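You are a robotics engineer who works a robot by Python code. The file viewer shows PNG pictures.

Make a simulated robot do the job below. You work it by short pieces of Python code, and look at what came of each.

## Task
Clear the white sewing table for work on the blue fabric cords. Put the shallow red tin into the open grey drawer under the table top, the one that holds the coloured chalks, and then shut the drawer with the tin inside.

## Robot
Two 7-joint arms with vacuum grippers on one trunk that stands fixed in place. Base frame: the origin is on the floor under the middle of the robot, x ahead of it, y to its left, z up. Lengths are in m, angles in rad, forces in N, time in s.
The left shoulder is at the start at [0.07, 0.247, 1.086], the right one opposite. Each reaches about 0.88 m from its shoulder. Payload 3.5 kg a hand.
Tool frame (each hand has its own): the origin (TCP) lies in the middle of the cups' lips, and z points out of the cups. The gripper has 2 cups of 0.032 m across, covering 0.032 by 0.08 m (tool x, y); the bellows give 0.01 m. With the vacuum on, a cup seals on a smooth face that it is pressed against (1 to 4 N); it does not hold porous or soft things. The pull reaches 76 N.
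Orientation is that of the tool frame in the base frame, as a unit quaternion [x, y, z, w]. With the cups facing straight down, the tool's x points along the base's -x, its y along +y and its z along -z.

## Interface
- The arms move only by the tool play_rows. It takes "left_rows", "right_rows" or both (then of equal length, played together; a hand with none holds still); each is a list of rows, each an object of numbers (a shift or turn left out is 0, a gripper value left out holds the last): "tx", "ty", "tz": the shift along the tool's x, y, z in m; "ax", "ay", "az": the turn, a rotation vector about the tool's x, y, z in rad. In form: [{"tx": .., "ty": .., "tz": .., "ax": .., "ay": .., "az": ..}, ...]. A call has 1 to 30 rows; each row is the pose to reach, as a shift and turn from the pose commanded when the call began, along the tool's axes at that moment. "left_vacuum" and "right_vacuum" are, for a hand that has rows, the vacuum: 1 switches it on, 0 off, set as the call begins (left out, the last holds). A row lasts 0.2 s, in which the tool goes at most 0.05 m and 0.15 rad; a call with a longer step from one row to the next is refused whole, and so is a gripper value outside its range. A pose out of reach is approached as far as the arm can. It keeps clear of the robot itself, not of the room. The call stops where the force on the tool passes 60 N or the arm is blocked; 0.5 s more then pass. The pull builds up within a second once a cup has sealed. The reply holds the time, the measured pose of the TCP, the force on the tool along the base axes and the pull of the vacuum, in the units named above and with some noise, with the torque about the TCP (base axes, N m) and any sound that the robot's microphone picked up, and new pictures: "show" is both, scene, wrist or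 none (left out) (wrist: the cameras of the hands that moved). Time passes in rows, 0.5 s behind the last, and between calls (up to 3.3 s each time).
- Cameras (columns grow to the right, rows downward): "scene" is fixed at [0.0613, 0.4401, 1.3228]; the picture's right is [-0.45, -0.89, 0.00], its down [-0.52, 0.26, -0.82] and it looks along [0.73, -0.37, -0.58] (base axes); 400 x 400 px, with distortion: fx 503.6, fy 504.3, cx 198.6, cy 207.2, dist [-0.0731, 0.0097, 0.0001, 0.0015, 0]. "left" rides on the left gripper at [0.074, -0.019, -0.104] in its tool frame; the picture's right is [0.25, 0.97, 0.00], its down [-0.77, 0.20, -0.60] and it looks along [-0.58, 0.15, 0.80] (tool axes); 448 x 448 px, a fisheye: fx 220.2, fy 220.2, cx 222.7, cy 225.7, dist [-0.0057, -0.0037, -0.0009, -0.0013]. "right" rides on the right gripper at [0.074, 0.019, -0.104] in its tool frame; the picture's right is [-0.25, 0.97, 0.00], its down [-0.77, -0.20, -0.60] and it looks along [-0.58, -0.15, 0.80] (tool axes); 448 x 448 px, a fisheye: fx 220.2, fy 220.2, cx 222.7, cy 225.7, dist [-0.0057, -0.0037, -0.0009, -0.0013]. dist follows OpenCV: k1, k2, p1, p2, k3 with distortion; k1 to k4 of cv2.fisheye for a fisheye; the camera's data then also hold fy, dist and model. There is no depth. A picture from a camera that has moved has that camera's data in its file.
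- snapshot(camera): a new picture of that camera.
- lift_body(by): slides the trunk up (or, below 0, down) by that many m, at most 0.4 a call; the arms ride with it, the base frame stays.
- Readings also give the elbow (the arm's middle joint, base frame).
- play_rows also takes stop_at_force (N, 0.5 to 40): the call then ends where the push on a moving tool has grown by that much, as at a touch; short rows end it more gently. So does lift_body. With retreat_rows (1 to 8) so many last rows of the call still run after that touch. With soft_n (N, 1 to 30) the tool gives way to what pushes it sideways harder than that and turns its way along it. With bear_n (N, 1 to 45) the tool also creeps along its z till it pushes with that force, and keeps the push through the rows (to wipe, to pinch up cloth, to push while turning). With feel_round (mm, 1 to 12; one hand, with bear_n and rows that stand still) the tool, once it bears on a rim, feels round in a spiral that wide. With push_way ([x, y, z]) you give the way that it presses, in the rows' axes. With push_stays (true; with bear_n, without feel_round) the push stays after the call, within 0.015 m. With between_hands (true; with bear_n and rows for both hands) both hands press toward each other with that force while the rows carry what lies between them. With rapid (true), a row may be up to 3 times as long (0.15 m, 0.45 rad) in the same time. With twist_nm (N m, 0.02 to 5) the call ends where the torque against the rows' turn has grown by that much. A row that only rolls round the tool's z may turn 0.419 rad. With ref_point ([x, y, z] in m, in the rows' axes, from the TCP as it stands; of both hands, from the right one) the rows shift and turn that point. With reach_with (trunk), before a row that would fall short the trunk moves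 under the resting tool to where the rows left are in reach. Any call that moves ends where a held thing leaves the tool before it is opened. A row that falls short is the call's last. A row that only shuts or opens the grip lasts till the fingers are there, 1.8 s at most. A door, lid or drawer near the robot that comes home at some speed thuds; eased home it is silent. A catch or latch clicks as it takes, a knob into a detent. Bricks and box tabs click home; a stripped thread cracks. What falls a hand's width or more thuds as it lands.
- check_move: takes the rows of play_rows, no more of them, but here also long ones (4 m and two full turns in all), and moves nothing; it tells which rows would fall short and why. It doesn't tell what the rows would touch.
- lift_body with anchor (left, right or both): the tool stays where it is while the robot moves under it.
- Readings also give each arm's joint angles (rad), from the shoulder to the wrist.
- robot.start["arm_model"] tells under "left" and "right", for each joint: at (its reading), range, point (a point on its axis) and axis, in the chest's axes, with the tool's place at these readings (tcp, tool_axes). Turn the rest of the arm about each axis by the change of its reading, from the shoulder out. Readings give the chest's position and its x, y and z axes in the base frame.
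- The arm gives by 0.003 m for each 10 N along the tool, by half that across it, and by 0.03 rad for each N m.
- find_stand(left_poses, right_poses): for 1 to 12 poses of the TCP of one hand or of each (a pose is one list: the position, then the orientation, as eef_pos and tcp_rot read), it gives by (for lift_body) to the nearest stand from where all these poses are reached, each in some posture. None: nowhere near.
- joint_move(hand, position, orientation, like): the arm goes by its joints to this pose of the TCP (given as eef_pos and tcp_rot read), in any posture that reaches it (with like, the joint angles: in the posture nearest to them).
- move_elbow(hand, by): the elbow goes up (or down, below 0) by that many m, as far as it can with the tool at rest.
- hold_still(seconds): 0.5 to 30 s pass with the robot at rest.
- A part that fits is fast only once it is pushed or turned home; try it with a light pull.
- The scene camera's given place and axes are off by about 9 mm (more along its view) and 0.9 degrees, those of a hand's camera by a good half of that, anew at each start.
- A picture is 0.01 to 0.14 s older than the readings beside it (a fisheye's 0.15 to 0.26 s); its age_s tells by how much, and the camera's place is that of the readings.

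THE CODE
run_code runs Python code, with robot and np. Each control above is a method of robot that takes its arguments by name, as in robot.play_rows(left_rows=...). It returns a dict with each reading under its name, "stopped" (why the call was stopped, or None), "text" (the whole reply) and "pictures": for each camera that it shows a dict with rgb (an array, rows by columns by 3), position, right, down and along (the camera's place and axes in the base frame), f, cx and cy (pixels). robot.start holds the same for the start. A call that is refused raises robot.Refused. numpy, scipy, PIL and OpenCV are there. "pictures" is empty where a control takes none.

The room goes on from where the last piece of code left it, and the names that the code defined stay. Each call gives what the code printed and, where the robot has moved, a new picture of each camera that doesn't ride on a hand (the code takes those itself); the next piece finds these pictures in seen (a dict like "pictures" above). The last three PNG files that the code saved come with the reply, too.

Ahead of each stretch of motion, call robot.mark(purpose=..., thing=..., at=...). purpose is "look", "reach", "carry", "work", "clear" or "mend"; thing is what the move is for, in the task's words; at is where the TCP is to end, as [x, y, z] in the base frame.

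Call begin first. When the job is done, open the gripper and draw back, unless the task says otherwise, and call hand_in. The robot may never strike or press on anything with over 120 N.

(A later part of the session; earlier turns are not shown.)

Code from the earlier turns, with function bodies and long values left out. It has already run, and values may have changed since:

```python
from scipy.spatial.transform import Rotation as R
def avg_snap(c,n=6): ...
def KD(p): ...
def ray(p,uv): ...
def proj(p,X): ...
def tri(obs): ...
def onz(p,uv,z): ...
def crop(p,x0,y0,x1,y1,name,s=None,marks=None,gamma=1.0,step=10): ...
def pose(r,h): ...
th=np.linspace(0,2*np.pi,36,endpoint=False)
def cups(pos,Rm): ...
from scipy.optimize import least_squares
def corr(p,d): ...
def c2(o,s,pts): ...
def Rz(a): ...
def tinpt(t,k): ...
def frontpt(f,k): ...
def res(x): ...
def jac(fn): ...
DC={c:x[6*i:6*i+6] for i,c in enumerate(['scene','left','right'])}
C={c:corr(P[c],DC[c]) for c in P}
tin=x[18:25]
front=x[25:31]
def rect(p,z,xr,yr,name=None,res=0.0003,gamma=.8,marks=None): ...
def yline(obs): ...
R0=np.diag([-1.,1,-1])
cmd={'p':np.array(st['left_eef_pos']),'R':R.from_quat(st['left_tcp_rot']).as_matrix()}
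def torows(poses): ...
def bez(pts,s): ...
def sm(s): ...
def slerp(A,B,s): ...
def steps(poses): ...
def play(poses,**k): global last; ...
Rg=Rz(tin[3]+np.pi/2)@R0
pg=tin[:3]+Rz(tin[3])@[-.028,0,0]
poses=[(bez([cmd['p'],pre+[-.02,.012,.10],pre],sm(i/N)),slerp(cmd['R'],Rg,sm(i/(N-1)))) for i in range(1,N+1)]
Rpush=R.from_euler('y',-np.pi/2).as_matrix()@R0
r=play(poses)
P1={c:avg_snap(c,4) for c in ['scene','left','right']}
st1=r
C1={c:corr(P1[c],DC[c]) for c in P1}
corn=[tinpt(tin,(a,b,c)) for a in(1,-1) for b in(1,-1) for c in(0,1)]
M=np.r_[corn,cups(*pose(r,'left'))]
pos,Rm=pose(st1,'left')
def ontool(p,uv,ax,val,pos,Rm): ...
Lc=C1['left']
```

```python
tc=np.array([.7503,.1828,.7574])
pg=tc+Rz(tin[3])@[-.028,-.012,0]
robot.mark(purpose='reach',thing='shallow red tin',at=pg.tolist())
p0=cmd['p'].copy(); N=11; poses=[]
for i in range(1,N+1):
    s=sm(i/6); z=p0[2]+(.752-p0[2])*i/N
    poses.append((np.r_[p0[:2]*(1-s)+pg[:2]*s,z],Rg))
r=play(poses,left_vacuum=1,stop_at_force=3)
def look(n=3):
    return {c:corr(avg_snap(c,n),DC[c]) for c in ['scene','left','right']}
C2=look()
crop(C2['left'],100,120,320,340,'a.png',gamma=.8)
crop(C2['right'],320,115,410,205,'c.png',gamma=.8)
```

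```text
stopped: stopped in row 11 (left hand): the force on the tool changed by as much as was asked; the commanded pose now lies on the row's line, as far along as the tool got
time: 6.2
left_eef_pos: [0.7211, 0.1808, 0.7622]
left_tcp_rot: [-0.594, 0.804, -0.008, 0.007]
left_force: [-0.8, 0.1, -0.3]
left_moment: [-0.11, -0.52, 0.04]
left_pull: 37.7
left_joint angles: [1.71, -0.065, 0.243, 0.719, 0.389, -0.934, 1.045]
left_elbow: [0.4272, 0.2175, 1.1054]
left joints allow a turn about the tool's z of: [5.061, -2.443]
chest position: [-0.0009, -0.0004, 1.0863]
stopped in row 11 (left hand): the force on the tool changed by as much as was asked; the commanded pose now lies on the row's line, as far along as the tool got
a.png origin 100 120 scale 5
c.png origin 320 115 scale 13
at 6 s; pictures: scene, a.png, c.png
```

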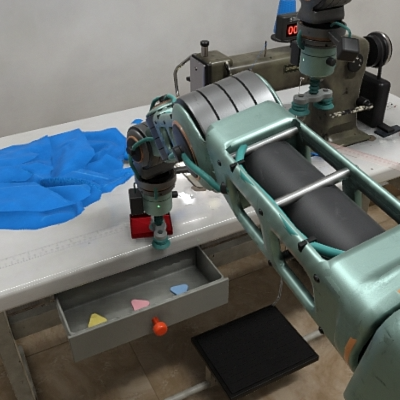

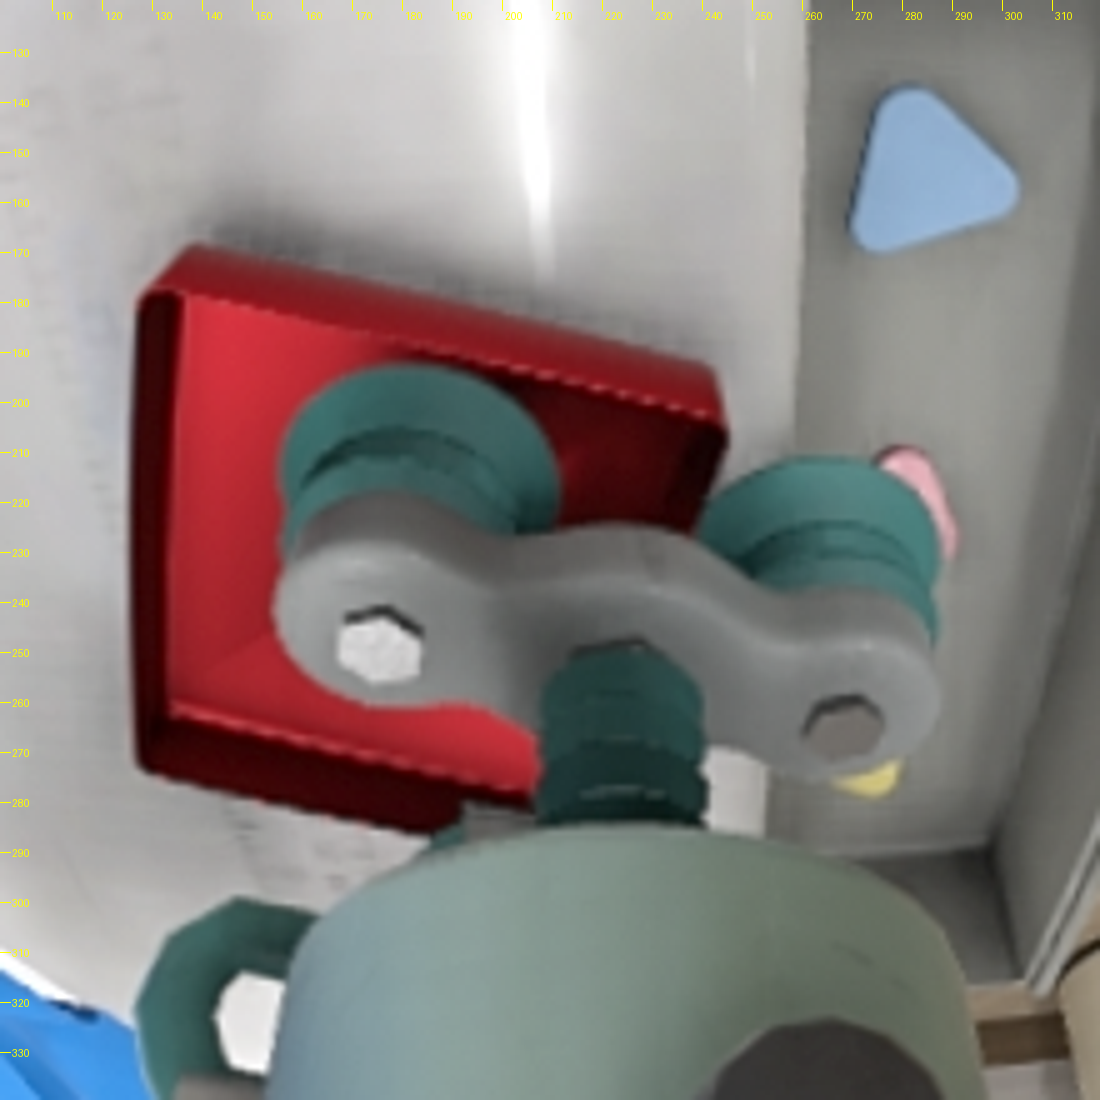

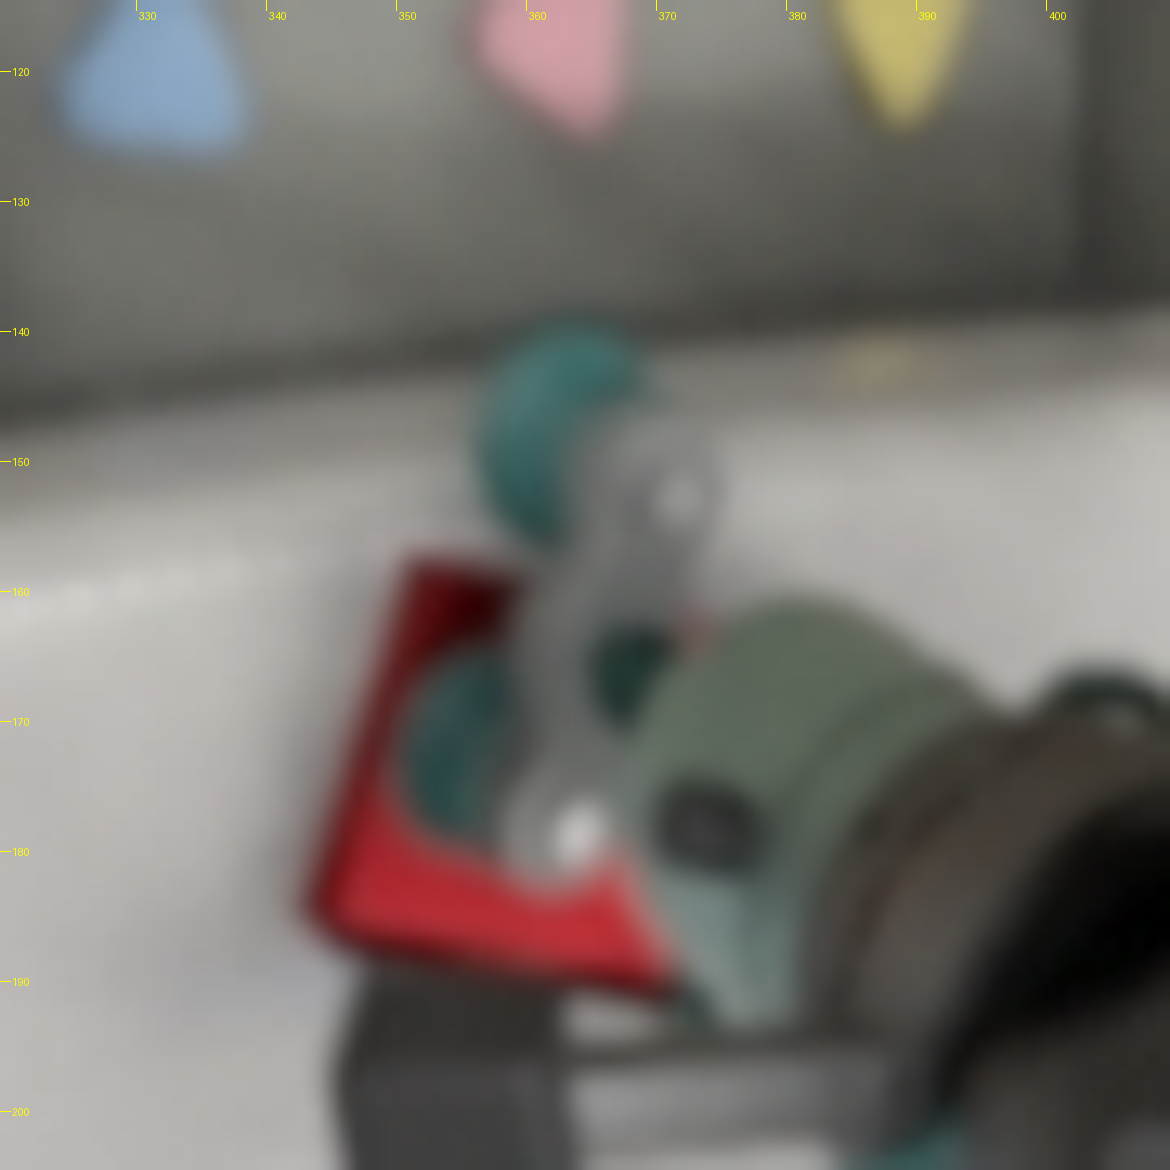

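```python
cmd['R']=Rg.copy(); cmd['p']=np.r_[pg[:2],cmd['p'][2]]
place=np.array([.648,.2345,.665]); hov=np.r_[place[:2],.780]
robot.mark(purpose='carry',thing='shallow red tin',at=place.tolist())
p0=cmd['p'].copy(); N=15
poses=[(bez([p0,p0+[0,0,.055],hov+[0,0,.03],hov],sm(i/N)),slerp(Rg,R0,sm((i-2)/(N-2)))) for i in range(1,N+1)]
print(steps(poses))
r=play(poses)
C3=look(); st3=r
crop(C3['left'],80,100,320,340,'a.png',gamma=.8)
crop(C3['right'],310,70,448,190,'c.png',gamma=.8)
```

```text
(np.float64(0.01355308934711094), 0.14683582926971095)
stopped: None
time: 9.5
left_eef_pos: [0.6474, 0.2344, 0.7768]
left_tcp_rot: [-0.001, 1.0, 0.001, 0.001]
left_force: [0.0, -0.6, -0.4]
left_moment: [-0.72, -0.02, 0.03]
left_pull: 37.3
left_joint angles: [1.988, -0.037, -0.031, 1.288, -0.056, -0.7, 0.058]
left_elbow: [0.409, 0.233, 1.2024]
left joints allow a turn about the tool's z of: [4.014, -4.014]
chest position: [-0.0008, -0.0003, 1.0863]
a.png origin 80 100 scale 5
c.png origin 310 70 scale 8
at 9 s; pictures: scene, a.png, c.png
```

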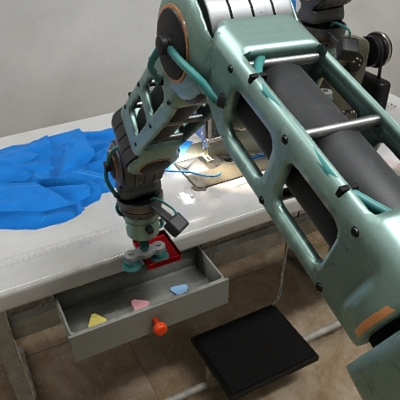

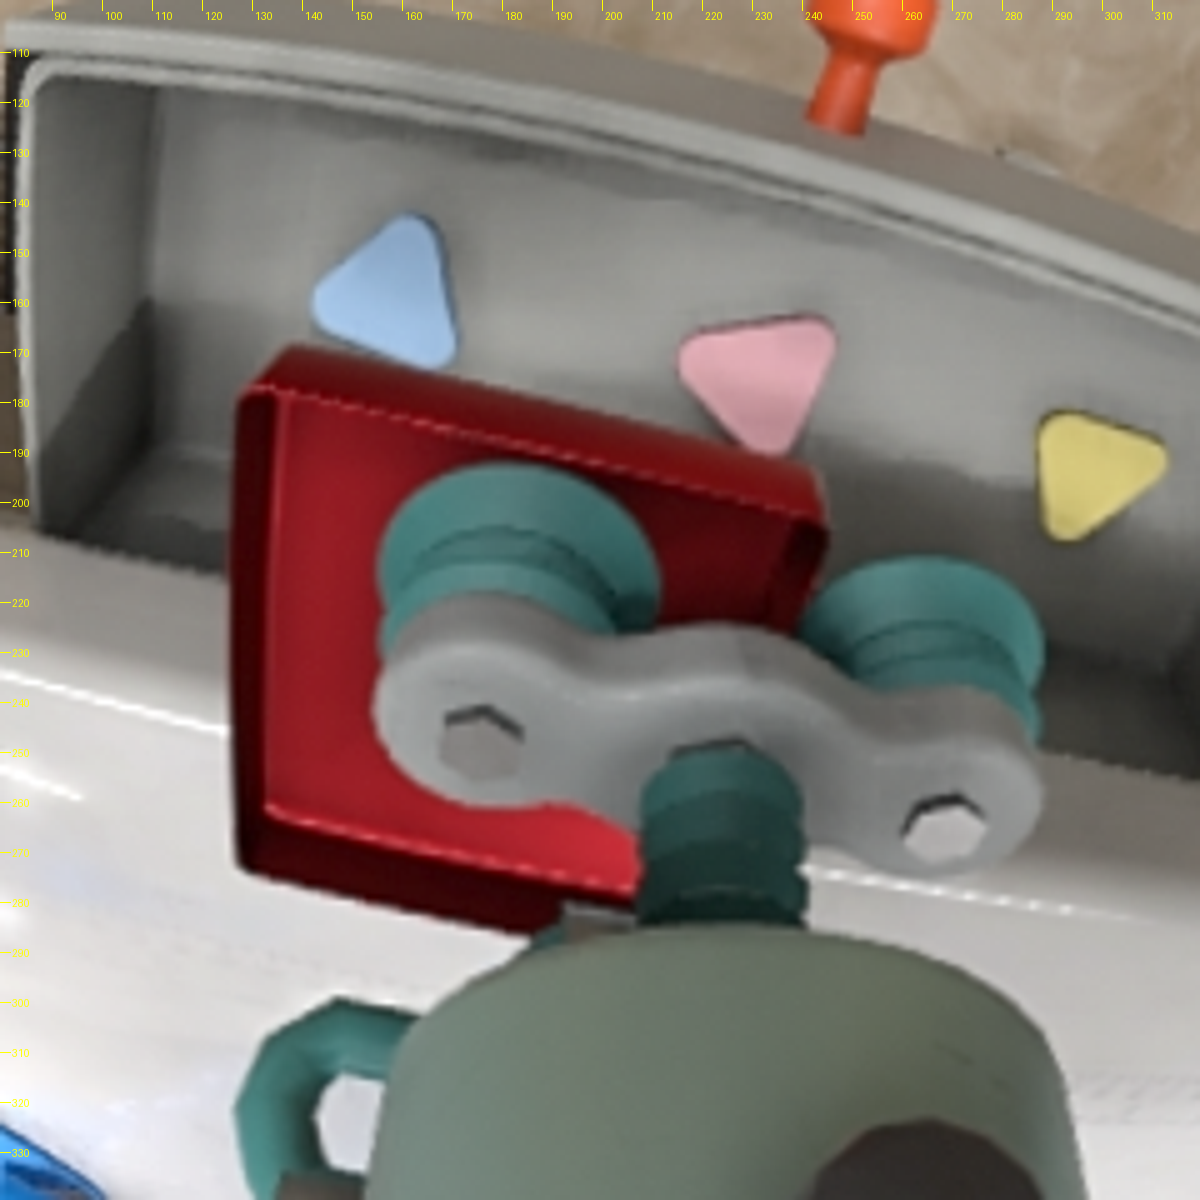

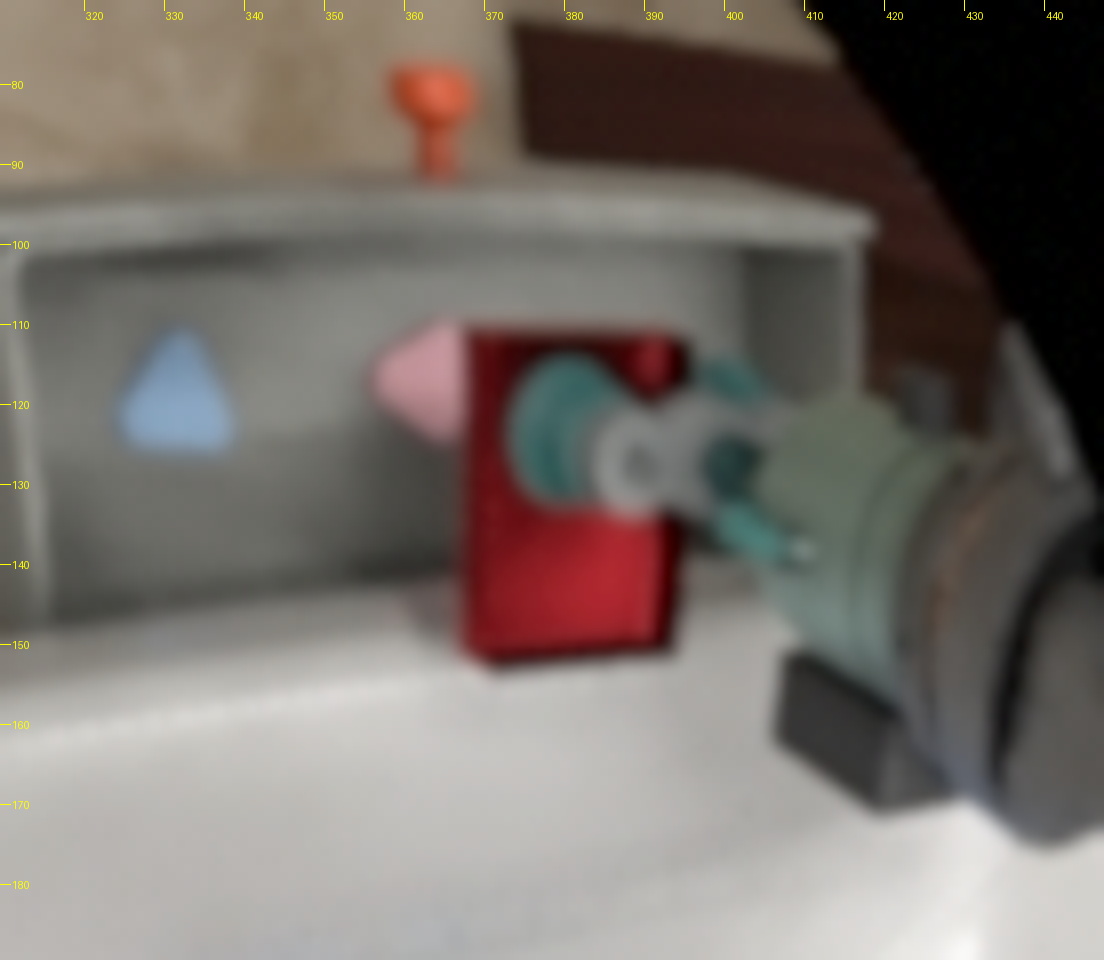

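```python
cmd['p']=np.array(st3['left_eef_pos'])
ob=[('left',(-1,-1,0),c2((80,100),5,[(290,341)])[0]),('left',(-1,-1,1),c2((80,100),5,[(237,382)])[0]),('left',(-1,1,0),c2((80,100),5,[(820,466)])[0]),('left',(-1,1,1),c2((80,100),5,[(835,520)])[0]),('left',(1,-1,1),c2((80,100),5,[(237,874)])[0]),
('right',(1,-1,1),c2((310,70),8,[(486,672)])[0]),('right',(1,1,1),c2((310,70),8,[(678,660)])[0]),('right',(-1,1,1),c2((310,70),8,[(692,333)])[0]),('right',(1,-1,0),c2((310,70),8,[(458,652)])[0])]
f=lambda t:np.concatenate([proj(C3[c],tinpt(t,k))[0]-q for c,k,q in ob])
s=least_squares(f,[.66,.206,.774,0,.0726,.0574,.012]); print(s.x,np.round(s.fun,1))
t3=s.x; print([tinpt(t3,(a,b,0)) for a in(1,-1) for b in(1,-1)])
Lc3=C3['left']
print('table lower edge',yline([(Lc3,q) for q in c2((80,100),5,[(100,548),(200,572),(1100,762)])]+[(C['scene'],q) for q in c2((45,235),6,[(60,357),(500,207),(915,65)])]+[(C['right'],q) for q in c2((290,65),8,[(230,670),(560,625),(950,590)])]))
print('inner front',yline([(Lc3,q) for q in c2((80,100),5,[(400,117),(800,205)])]+[(Lc,q) for q in c2((0,0),3,[(1018,450),(985,600)])]))
print('chalk tips',[onz(Lc3,q,.663) for q in c2((80,100),5,[(457,350),(678,362)])])
```

```text
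[ 0.6613  0.2106  0.7766 -0.0277  0.0742  0.0588  0.0119] [-1.3 -1.   1.1  0.4  0.3 -0.4 -0.7  0.5  0.4 -0.8  0.4  0.7  0.8  0.
  1.2  0.6  0.2  0.7]
[array([0.6992, 0.239 , 0.7766]), array([0.6976, 0.1802, 0.7766]), array([0.625 , 0.241 , 0.7766]), array([0.6234, 0.1822, 0.7766])]
table lower edge (array([0.7022, 0.7192]), array([ 0.0002,  0.0007,  0.0024, -0.0015, -0.0008, -0.0001, -0.0003,
       -0.0003, -0.0003]))
inner front (array([0.6138, 0.7123]), array([-0.0001,  0.0001, -0.0005,  0.0006]))
chalk tips [array([0.6741, 0.1849, 0.663 ]), array([0.666 , 0.2319, 0.663 ])]
at 9 s; pictures: none, as the robot has not moved
```

```python
place=np.array([.649,.2325,.664])
robot.mark(purpose='carry',thing='shallow red tin',at=place.tolist())
p0=cmd['p'].copy(); N=10; poses=[]
for i in range(1,N+1):
    z=p0[2]+(.678-p0[2])*sm(i/N)
    xx=np.interp(z,[.678,.703,.760,p0[2]],[.648,.6438,.6438,p0[0]])
    poses.append((np.array([xx,p0[1]+(place[1]-p0[1])*sm(i/N),z]),R0))
r=play(poses)
if r['stopped'] is None and np.linalg.norm(r['left_force'])<2.5 and r['left_pull']>20:
    p0=cmd['p'].copy(); N=10
    poses=[(np.array([place[0],place[1],p0[2]+(.655-p0[2])*i/N]),R0) for i in range(1,N+1)]
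    r=play(poses,stop_at_force=2)
C4=look(); st4=r
crop(C4['left'],60,100,320,340,'a.png',gamma=.7)
crop(C4['right'],295,70,433,190,'c.png',gamma=.7)
crop(C4['scene'],100,235,220,345,'b.png',gamma=.7)
```

```text
stopped: None
time: 11.8
left_eef_pos: [0.6488, 0.2325, 0.6776]
left_tcp_rot: [-0.002, 1.0, 0.001, 0.001]
left_force: [-0.1, -0.7, -0.6]
left_moment: [-0.72, 0.0, 0.0]
left_pull: 38.2
left_joint angles: [1.752, -0.038, -0.03, 1.122, -0.044, -0.63, 0.061]
left_elbow: [0.4258, 0.2331, 1.1221]
left joints allow a turn about the tool's z of: [4.189, -4.189]
chest position: [-0.0007, -0.0001, 1.0863]
stopped: stopped in row 7 (left hand): the force on the tool changed by as much as was asked; the commanded pose now lies on the row's line, as far along as the tool got
time: 13.7
left_eef_pos: [0.6499, 0.2331, 0.6675]
left_tcp_rot: [-0.002, 1.0, 0.004, 0.002]
left_force: [-0.9, 0.1, 1.0]
left_moment: [-0.54, -0.08, 0.02]
left_pull: 37.6
left_joint angles: [1.721, -0.042, -0.033, 1.093, -0.038, -0.627, 0.061]
left_elbow: [0.429, 0.2337, 1.1092]
left joints allow a turn about the tool's z of: [4.363, -4.189]
chest position: [-0.0009, -0.0002, 1.0863]
stopped in row 7 (left hand): the force on the tool changed by as much as was asked; the commanded pose now lies on the row's line, as far along as the tool got
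a.png origin 60 100 scale 4
c.png origin 295 70 scale 8
b.png origin 100 235 scale 10
at 14 s; pictures: scene, a.png, c.png, b.png
```

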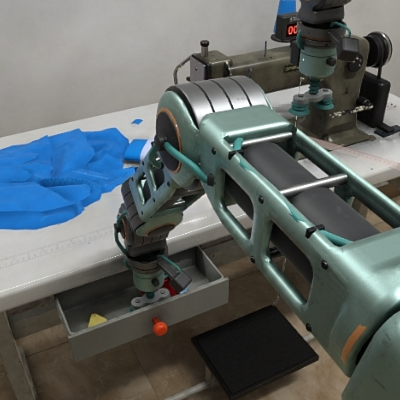

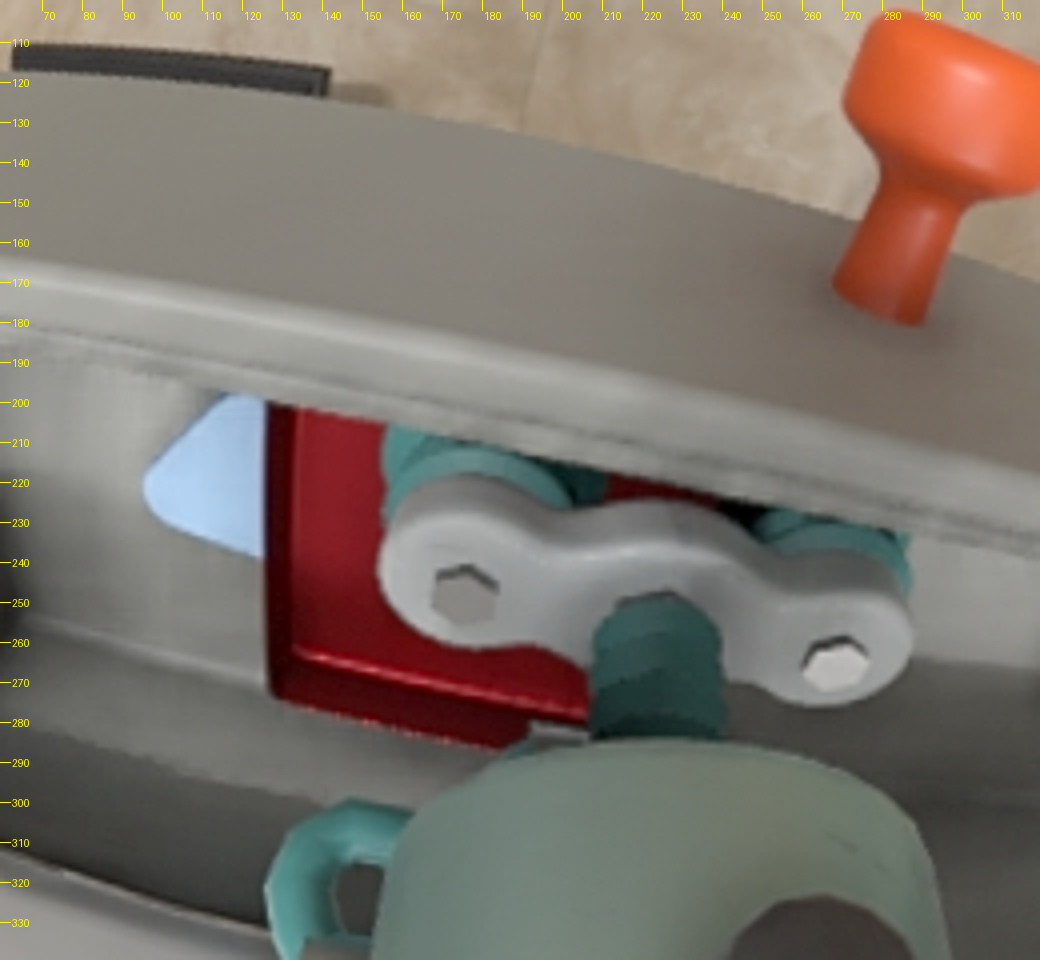

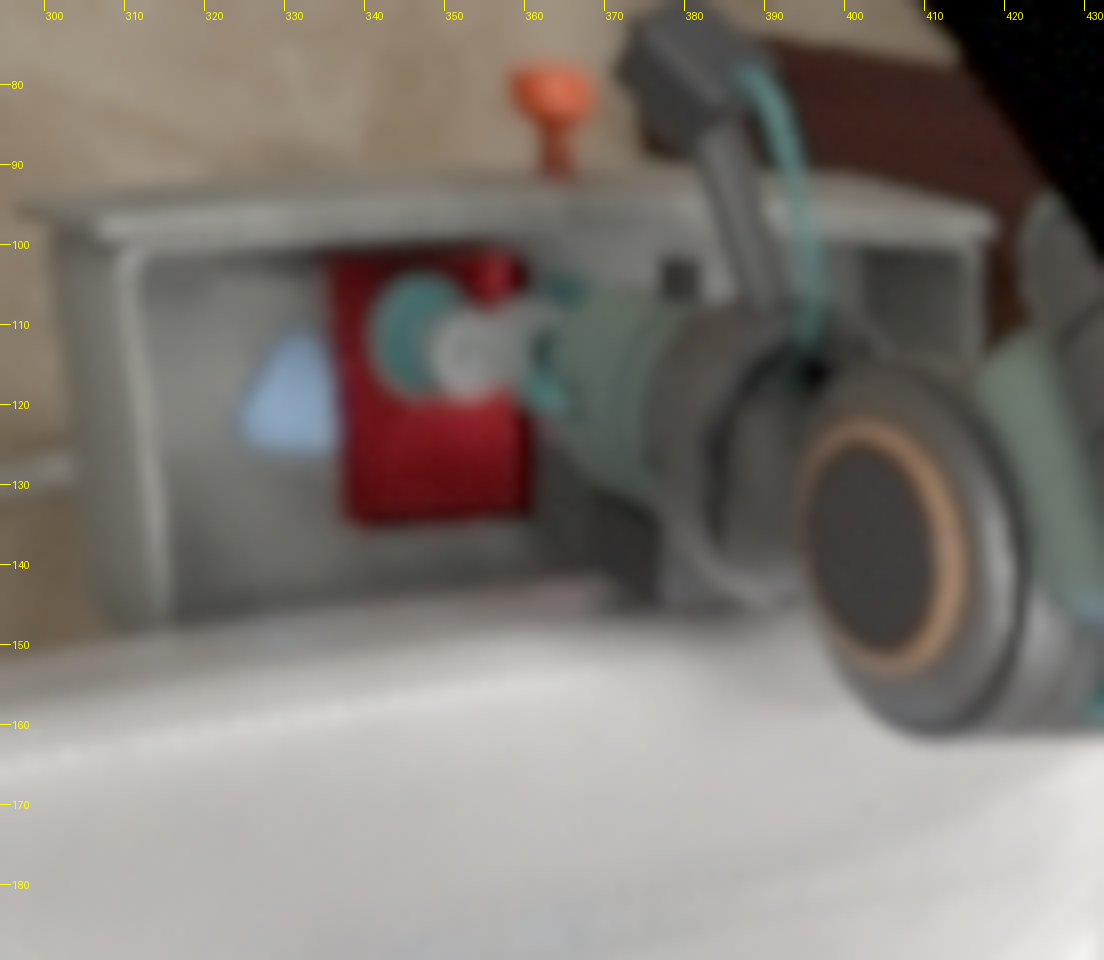

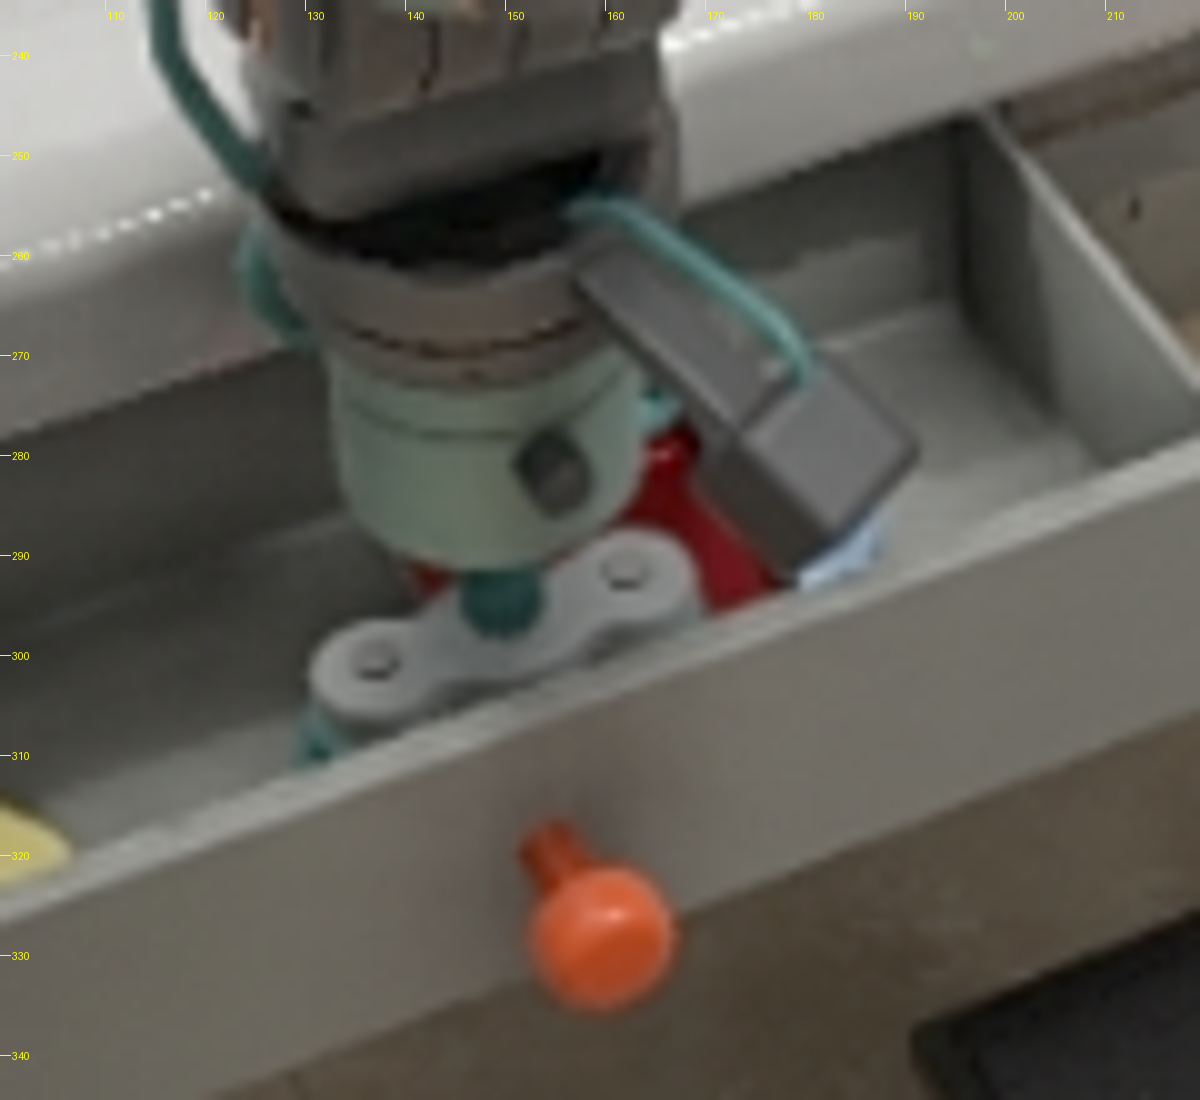

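```python
from scipy.interpolate import CubicSpline
cmd['R']=R0.copy(); cmd['p']=np.r_[place[:2],.6655]
W=np.array([cmd['p'],[.647,.2325,.695],[.641,.236,.727],[.612,.268,.752],[.577,.300,.733],[.570,.310,.700],[.585,.310,.683]])
A=np.array([0,0,.06,.55,1.08,1.45,np.pi/2]); T=np.array([0,2.5,4.5,8.5,12.5,15.5,18])
from scipy.interpolate import PchipInterpolator as PI
fp=PI(T,W); fa=PI(T,A)
def Rt(a): return R.from_euler('y',-a).as_matrix()@R0
poses=[(fp(t),Rt(float(fa(t)))) for t in range(1,19)]
G=np.concatenate([cups(np.zeros(3),np.eye(3)),cups(np.array([0,0,-.025]),np.eye(3))]+[np.stack([rr*np.cos(th),rr*np.sin(th),0*th-z],1) for rr,z in[(.027,.06),(.036,.085),(.036,.11),(.04,.14),(.05,.19)]]+[[[-.046,a,-z] for a in(-.014,.014) for z in(.062,.08,.096)],[[.074+a,-.019+b,-.112+c] for a in(-.025,.03) for b in(-.025,.025) for c in(-.025,.025)]])
boxes={'table':([.7015,-.7,.718],[1.2,.6,.758]),'front':([.604,.099,.653],[.614,.387,.713]),'knob':([.571,.231,.671],[.604,.255,.695])}
for n,(lo,hi) in boxes.items():
    print(n,min(np.linalg.norm(np.maximum(np.maximum(lo-(X:=fp(t)+G@Rt(float(fa(t))).T),X-hi),0),axis=1).min() for t in np.linspace(0,18,181)))
print(steps(poses)); print(robot.check_move(left_rows=torows(poses+[(np.array([.74,.31,.683]),Rpush)]))['text'])
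```

```text
table 0.00649999999999995
front 0.014212905796758914
knob 0.015000000000000013
(np.float64(0.018041733144190893), 0.14643801393210862)
every row is in reach
at 14 s; pictures: scene
```

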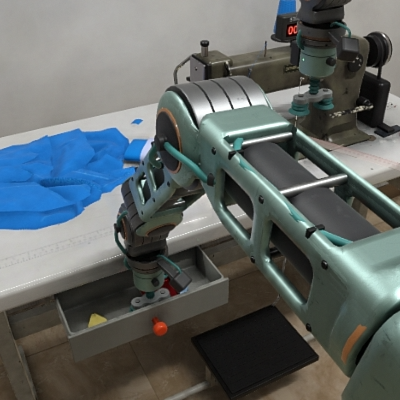

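```python
robot.mark(purpose='clear',thing='shallow red tin',at=cmd['p'].tolist())
r=play([(cmd['p'].copy(),R0)],left_vacuum=0)
if r['left_pull']<2:
    robot.mark(purpose='reach',thing='grey drawer',at=[.585,.310,.683])
    r=play(poses)
C5=look(); st5=r
crop(C5['left'],0,0,448,448,'a.png',s=2,gamma=.7,step=50)
crop(C5['right'],295,50,448,190,'c.png',gamma=.7)
crop(C5['scene'],45,235,245,385,'b.png',gamma=.7)
```

```text
stopped: None
time: 14.3
left_eef_pos: [0.65, 0.2329, 0.6674]
left_tcp_rot: [-0.001, 1.0, -0.003, 0.001]
left_force: [0.4, 0.5, 0.3]
left_mean force: [-0.29, -0.16, 0.5]
left_moment: [-0.02, -0.01, 0.01]
left_pull: 0.1
left_joint angles: [1.719, -0.035, -0.028, 1.087, -0.045, -0.632, 0.059]
left_elbow: [0.4285, 0.2359, 1.1079]
left joints allow a turn about the tool's z of: [4.363, -4.189]
chest position: [-0.0007, -0.0005, 1.0863]
stopped: None
time: 18.4
left_eef_pos: [0.5862, 0.3113, 0.6857]
left_tcp_rot: [0.002, 0.705, 0.0, 0.709]
left_force: [0.2, -0.1, 0.2]
left_moment: [0.0, 0.01, -0.02]
left_pull: 0.0
left_joint angles: [1.393, -0.065, -0.408, 1.574, -0.733, 1.766, -0.332]
left_elbow: [0.4161, 0.2373, 0.9964]
left joints allow a turn about the tool's z of: [3.316, -2.618]
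chest position: [-0.0007, -0.0002, 1.0863]
a.png origin 0 0 scale 2
c.png origin 295 50 scale 7
b.png origin 45 235 scale 6
at 18 s; pictures: scene, a.png, c.png, b.png
```

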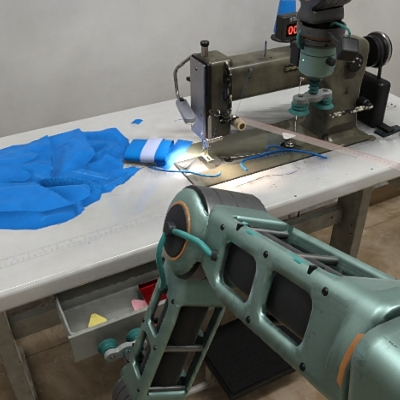

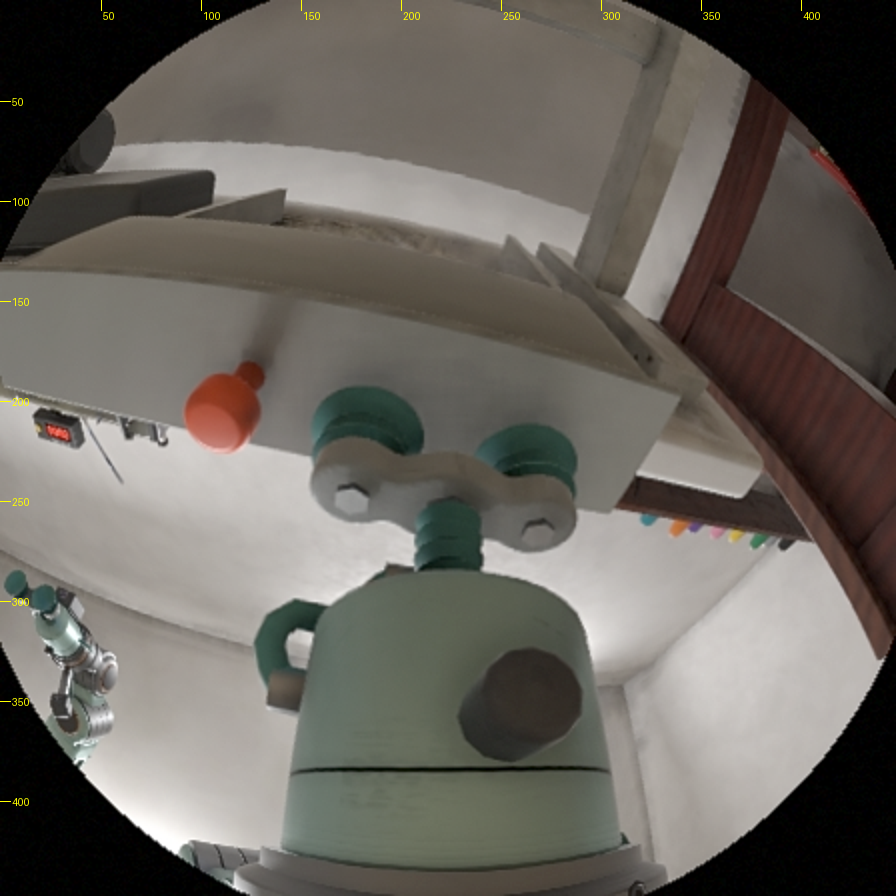

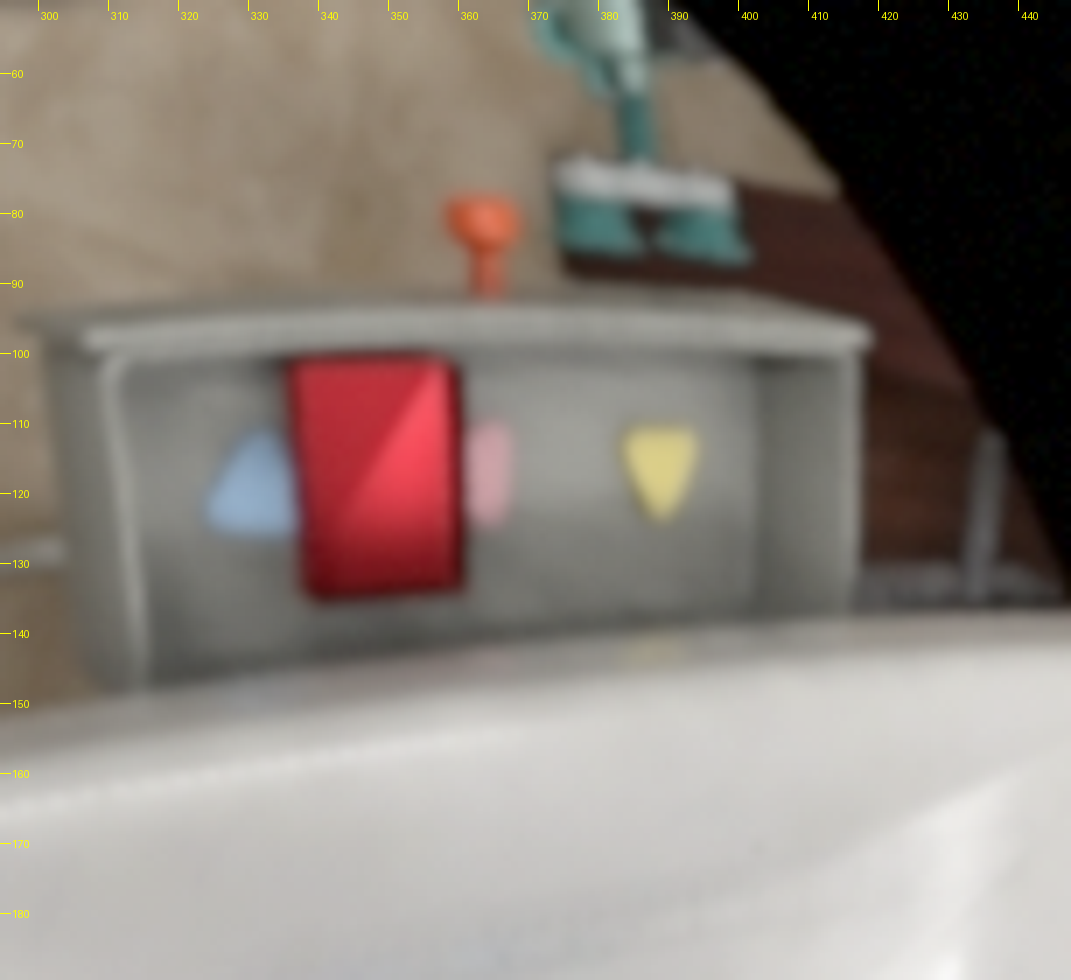

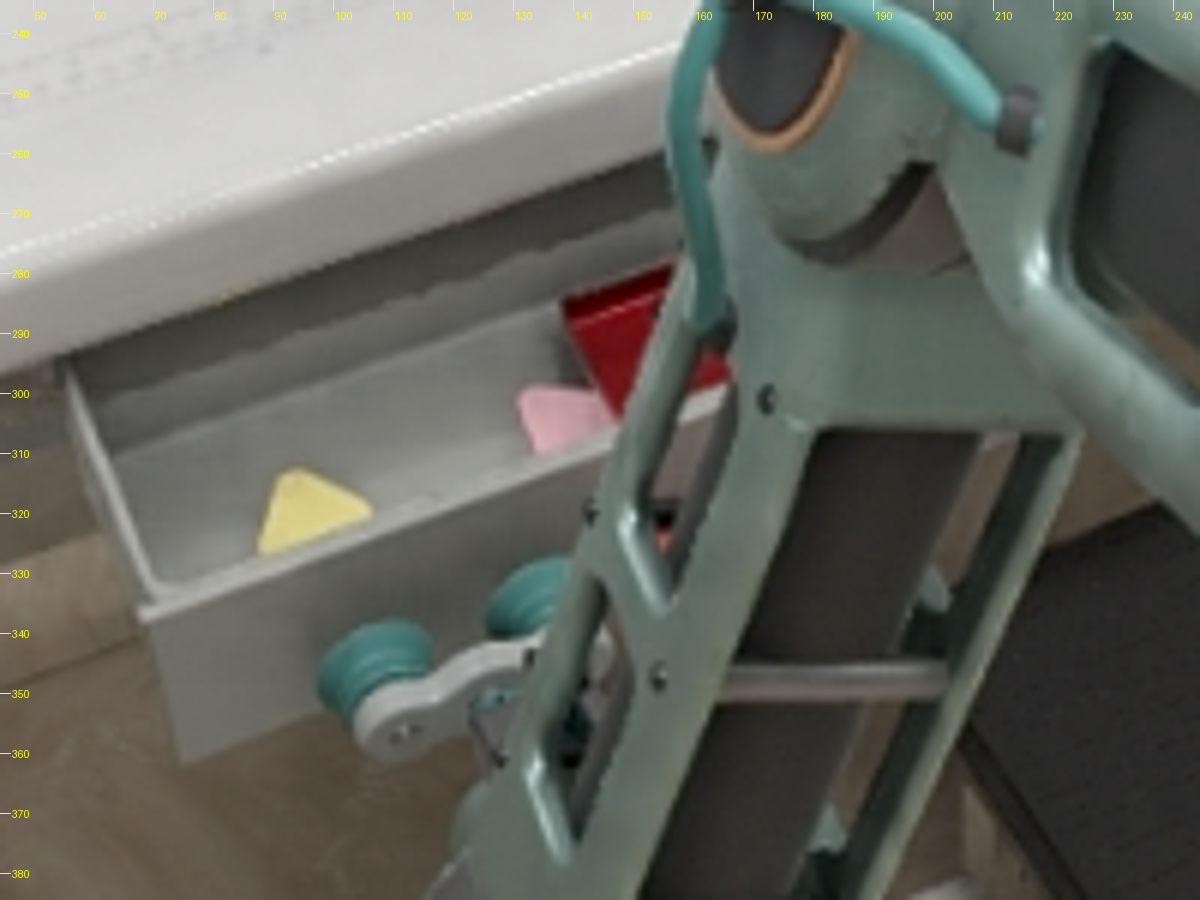

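```python
cmd['p']=np.array(st5['left_eef_pos']); cmd['R']=R.from_quat(st5['left_tcp_rot']).as_matrix()
end=np.array([.745,.311,.684])
robot.mark(purpose='work',thing='grey drawer',at=[.72,.311,.684])
p0=cmd['p'].copy(); N=30
poses=[(p0+(end-p0)*i/N,Rpush) for i in range(1,N+1)]
r=play(poses,stop_at_force=14)
C6=look(); st6=r
crop(C6['left'],0,0,448,448,'a.png',s=2,gamma=.6,step=50)
crop(C6['right'],295,70,448,210,'c.png',gamma=.7)
crop(C6['scene'],25,215,225,365,'b.png',gamma=.7)
```

```text
stopped: stopped in row 26 (left hand): the force on the tool changed by as much as was asked; the commanded pose now lies on the row's line, as far along as the tool got
time: 24.2
left_eef_pos: [0.7076, 0.3115, 0.6832]
left_tcp_rot: [-0.001, 0.711, 0.0, 0.703]
left_force: [-5.4, -1.3, -0.2]
left_moment: [0.05, 0.0, 0.04]
left_pull: 0.0
left_joint angles: [1.395, 0.152, -0.08, 1.157, -0.534, 1.3, -0.41]
left_elbow: [0.4102, 0.3013, 0.9956]
left joints allow a turn about the tool's z of: [4.712, -5.411]
chest position: [-0.0008, -0.0002, 1.0863]
heard: thud
stopped in row 26 (left hand): the force on the tool changed by as much as was asked; the commanded pose now lies on the row's line, as far along as the tool got
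a.png origin 0 0 scale 2
c.png origin 295 70 scale 7
b.png origin 25 215 scale 6
at 24 s; pictures: scene, a.png, c.png, b.png
```

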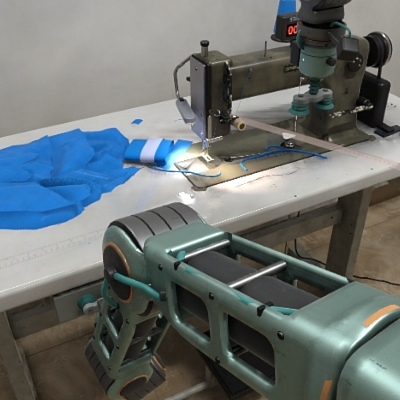

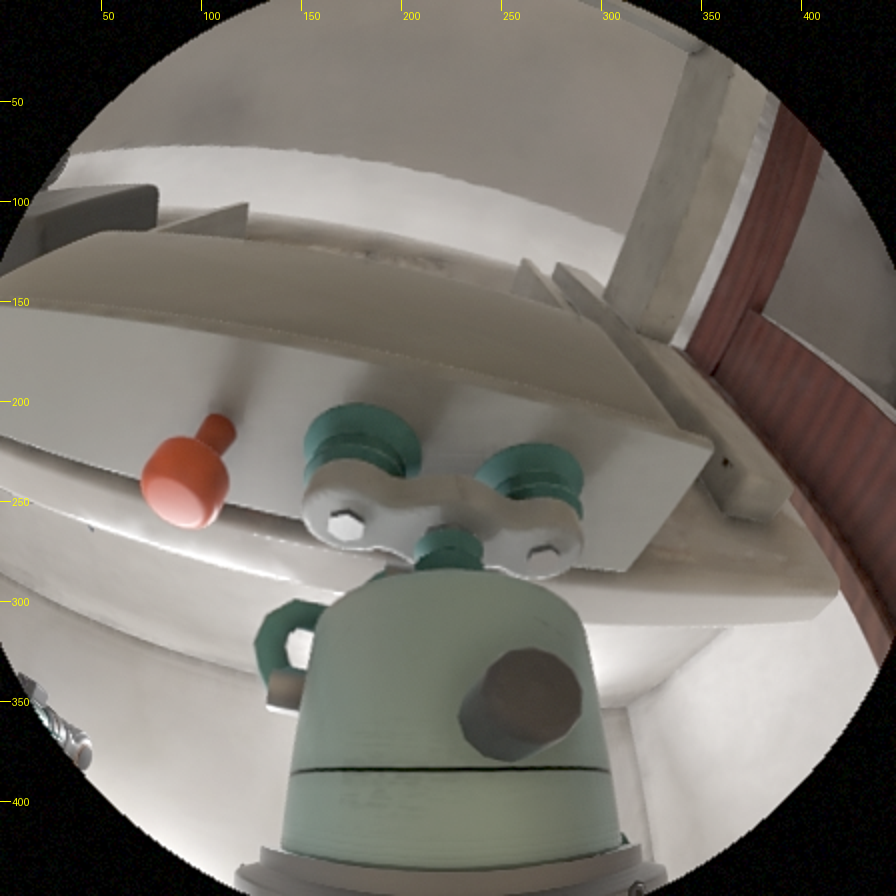

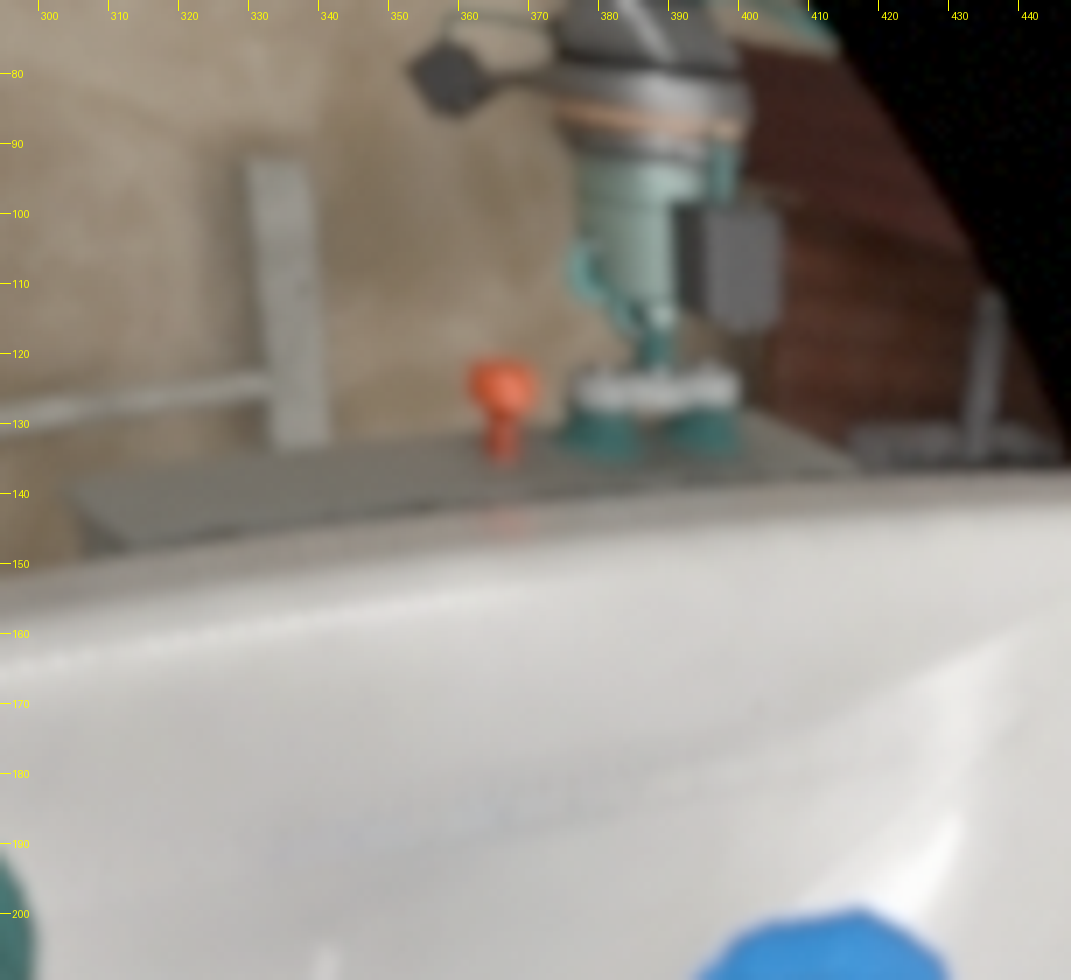

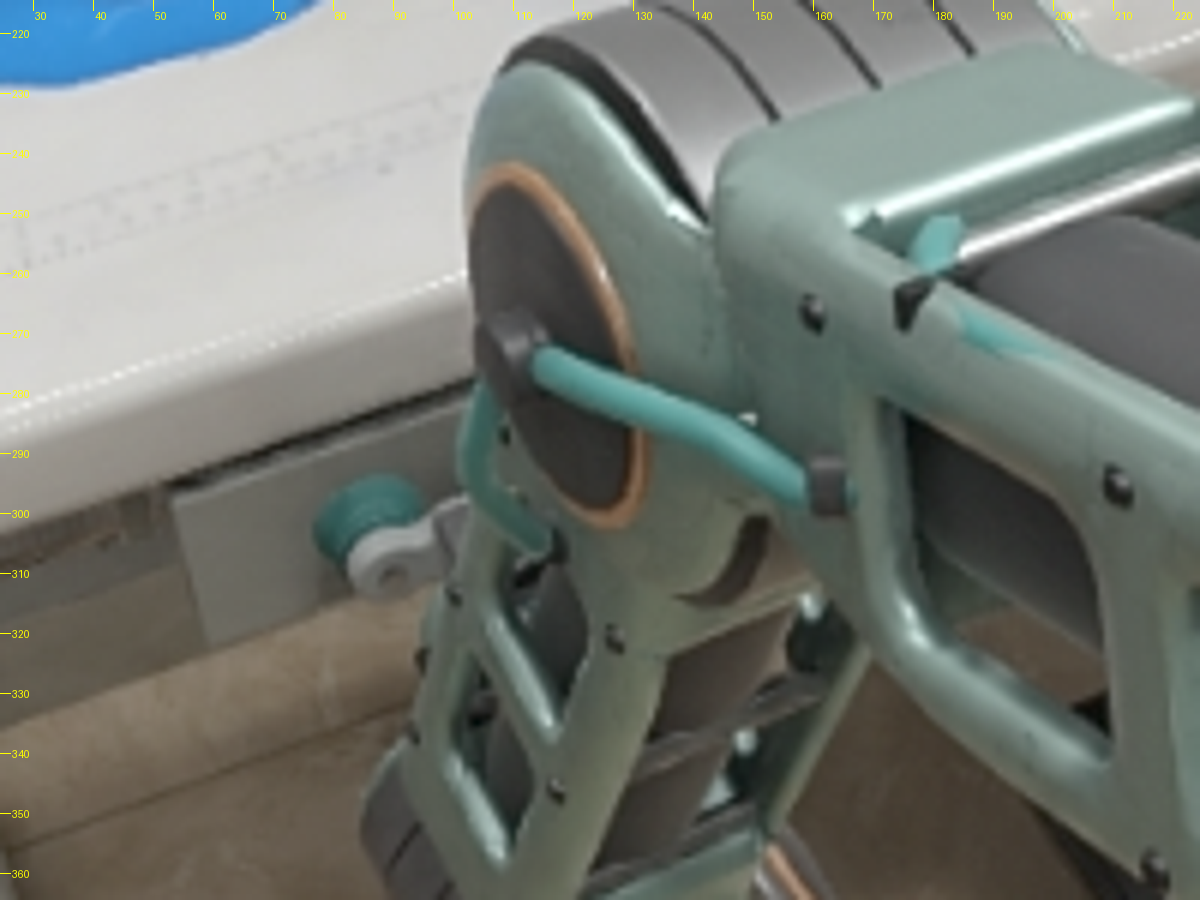

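```python
end=np.array([.60,.3115,.69])
robot.mark(purpose='clear',thing='grey drawer',at=end.tolist())
p0=cmd['p'].copy(); N=6
r=play([(p0+(end-p0)*sm(i/N),Rpush) for i in range(1,N+1)])
C7=look()
fr=front.copy(); fr[0]=.7015
M=np.array([frontpt(fr,(a,b)) for a in(1,-1) for b in(0,1)])
crop(C7['left'],0,0,448,448,'a.png',s=2,gamma=.6,step=50,marks=proj(C7['left'],M))
crop(C7['right'],0,0,448,448,'c.png',gamma=.8,step=50,marks=proj(C7['right'],M))
def knob(p):
    a=p['rgb'][110:138,355:375].astype(float); w=np.clip(a[...,0]-a[...,1]-50,0,None); yy,xx=np.mgrid[110:138,355:375]; return (w*xx).sum()/w.sum(),(w*yy).sum()/w.sum()
print(onz(C6['right'],knob(C6['right']),.6826),onz(C7['right'],knob(C7['right']),.6826))
```

```text
stopped: None
time: 25.9
left_eef_pos: [0.6017, 0.311, 0.6901]
left_tcp_rot: [0.001, 0.707, 0.0, 0.707]
left_force: [0.3, 0.3, -0.3]
left_moment: [0.0, 0.0, -0.03]
left_pull: 0.0
left_joint angles: [1.419, -0.038, -0.375, 1.55, -0.698, 1.712, -0.33]
left_elbow: [0.4185, 0.2466, 1.0064]
left joints allow a turn about the tool's z of: [3.665, -2.793]
chest position: [0.0003, 0.0003, 1.0863]
a.png origin 0 0 scale 2
c.png origin 0 0 scale 2
[0.6791 0.2437 0.6826] [0.6794 0.2435 0.6826]
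at 26 s; pictures: scene, a.png, c.png
```

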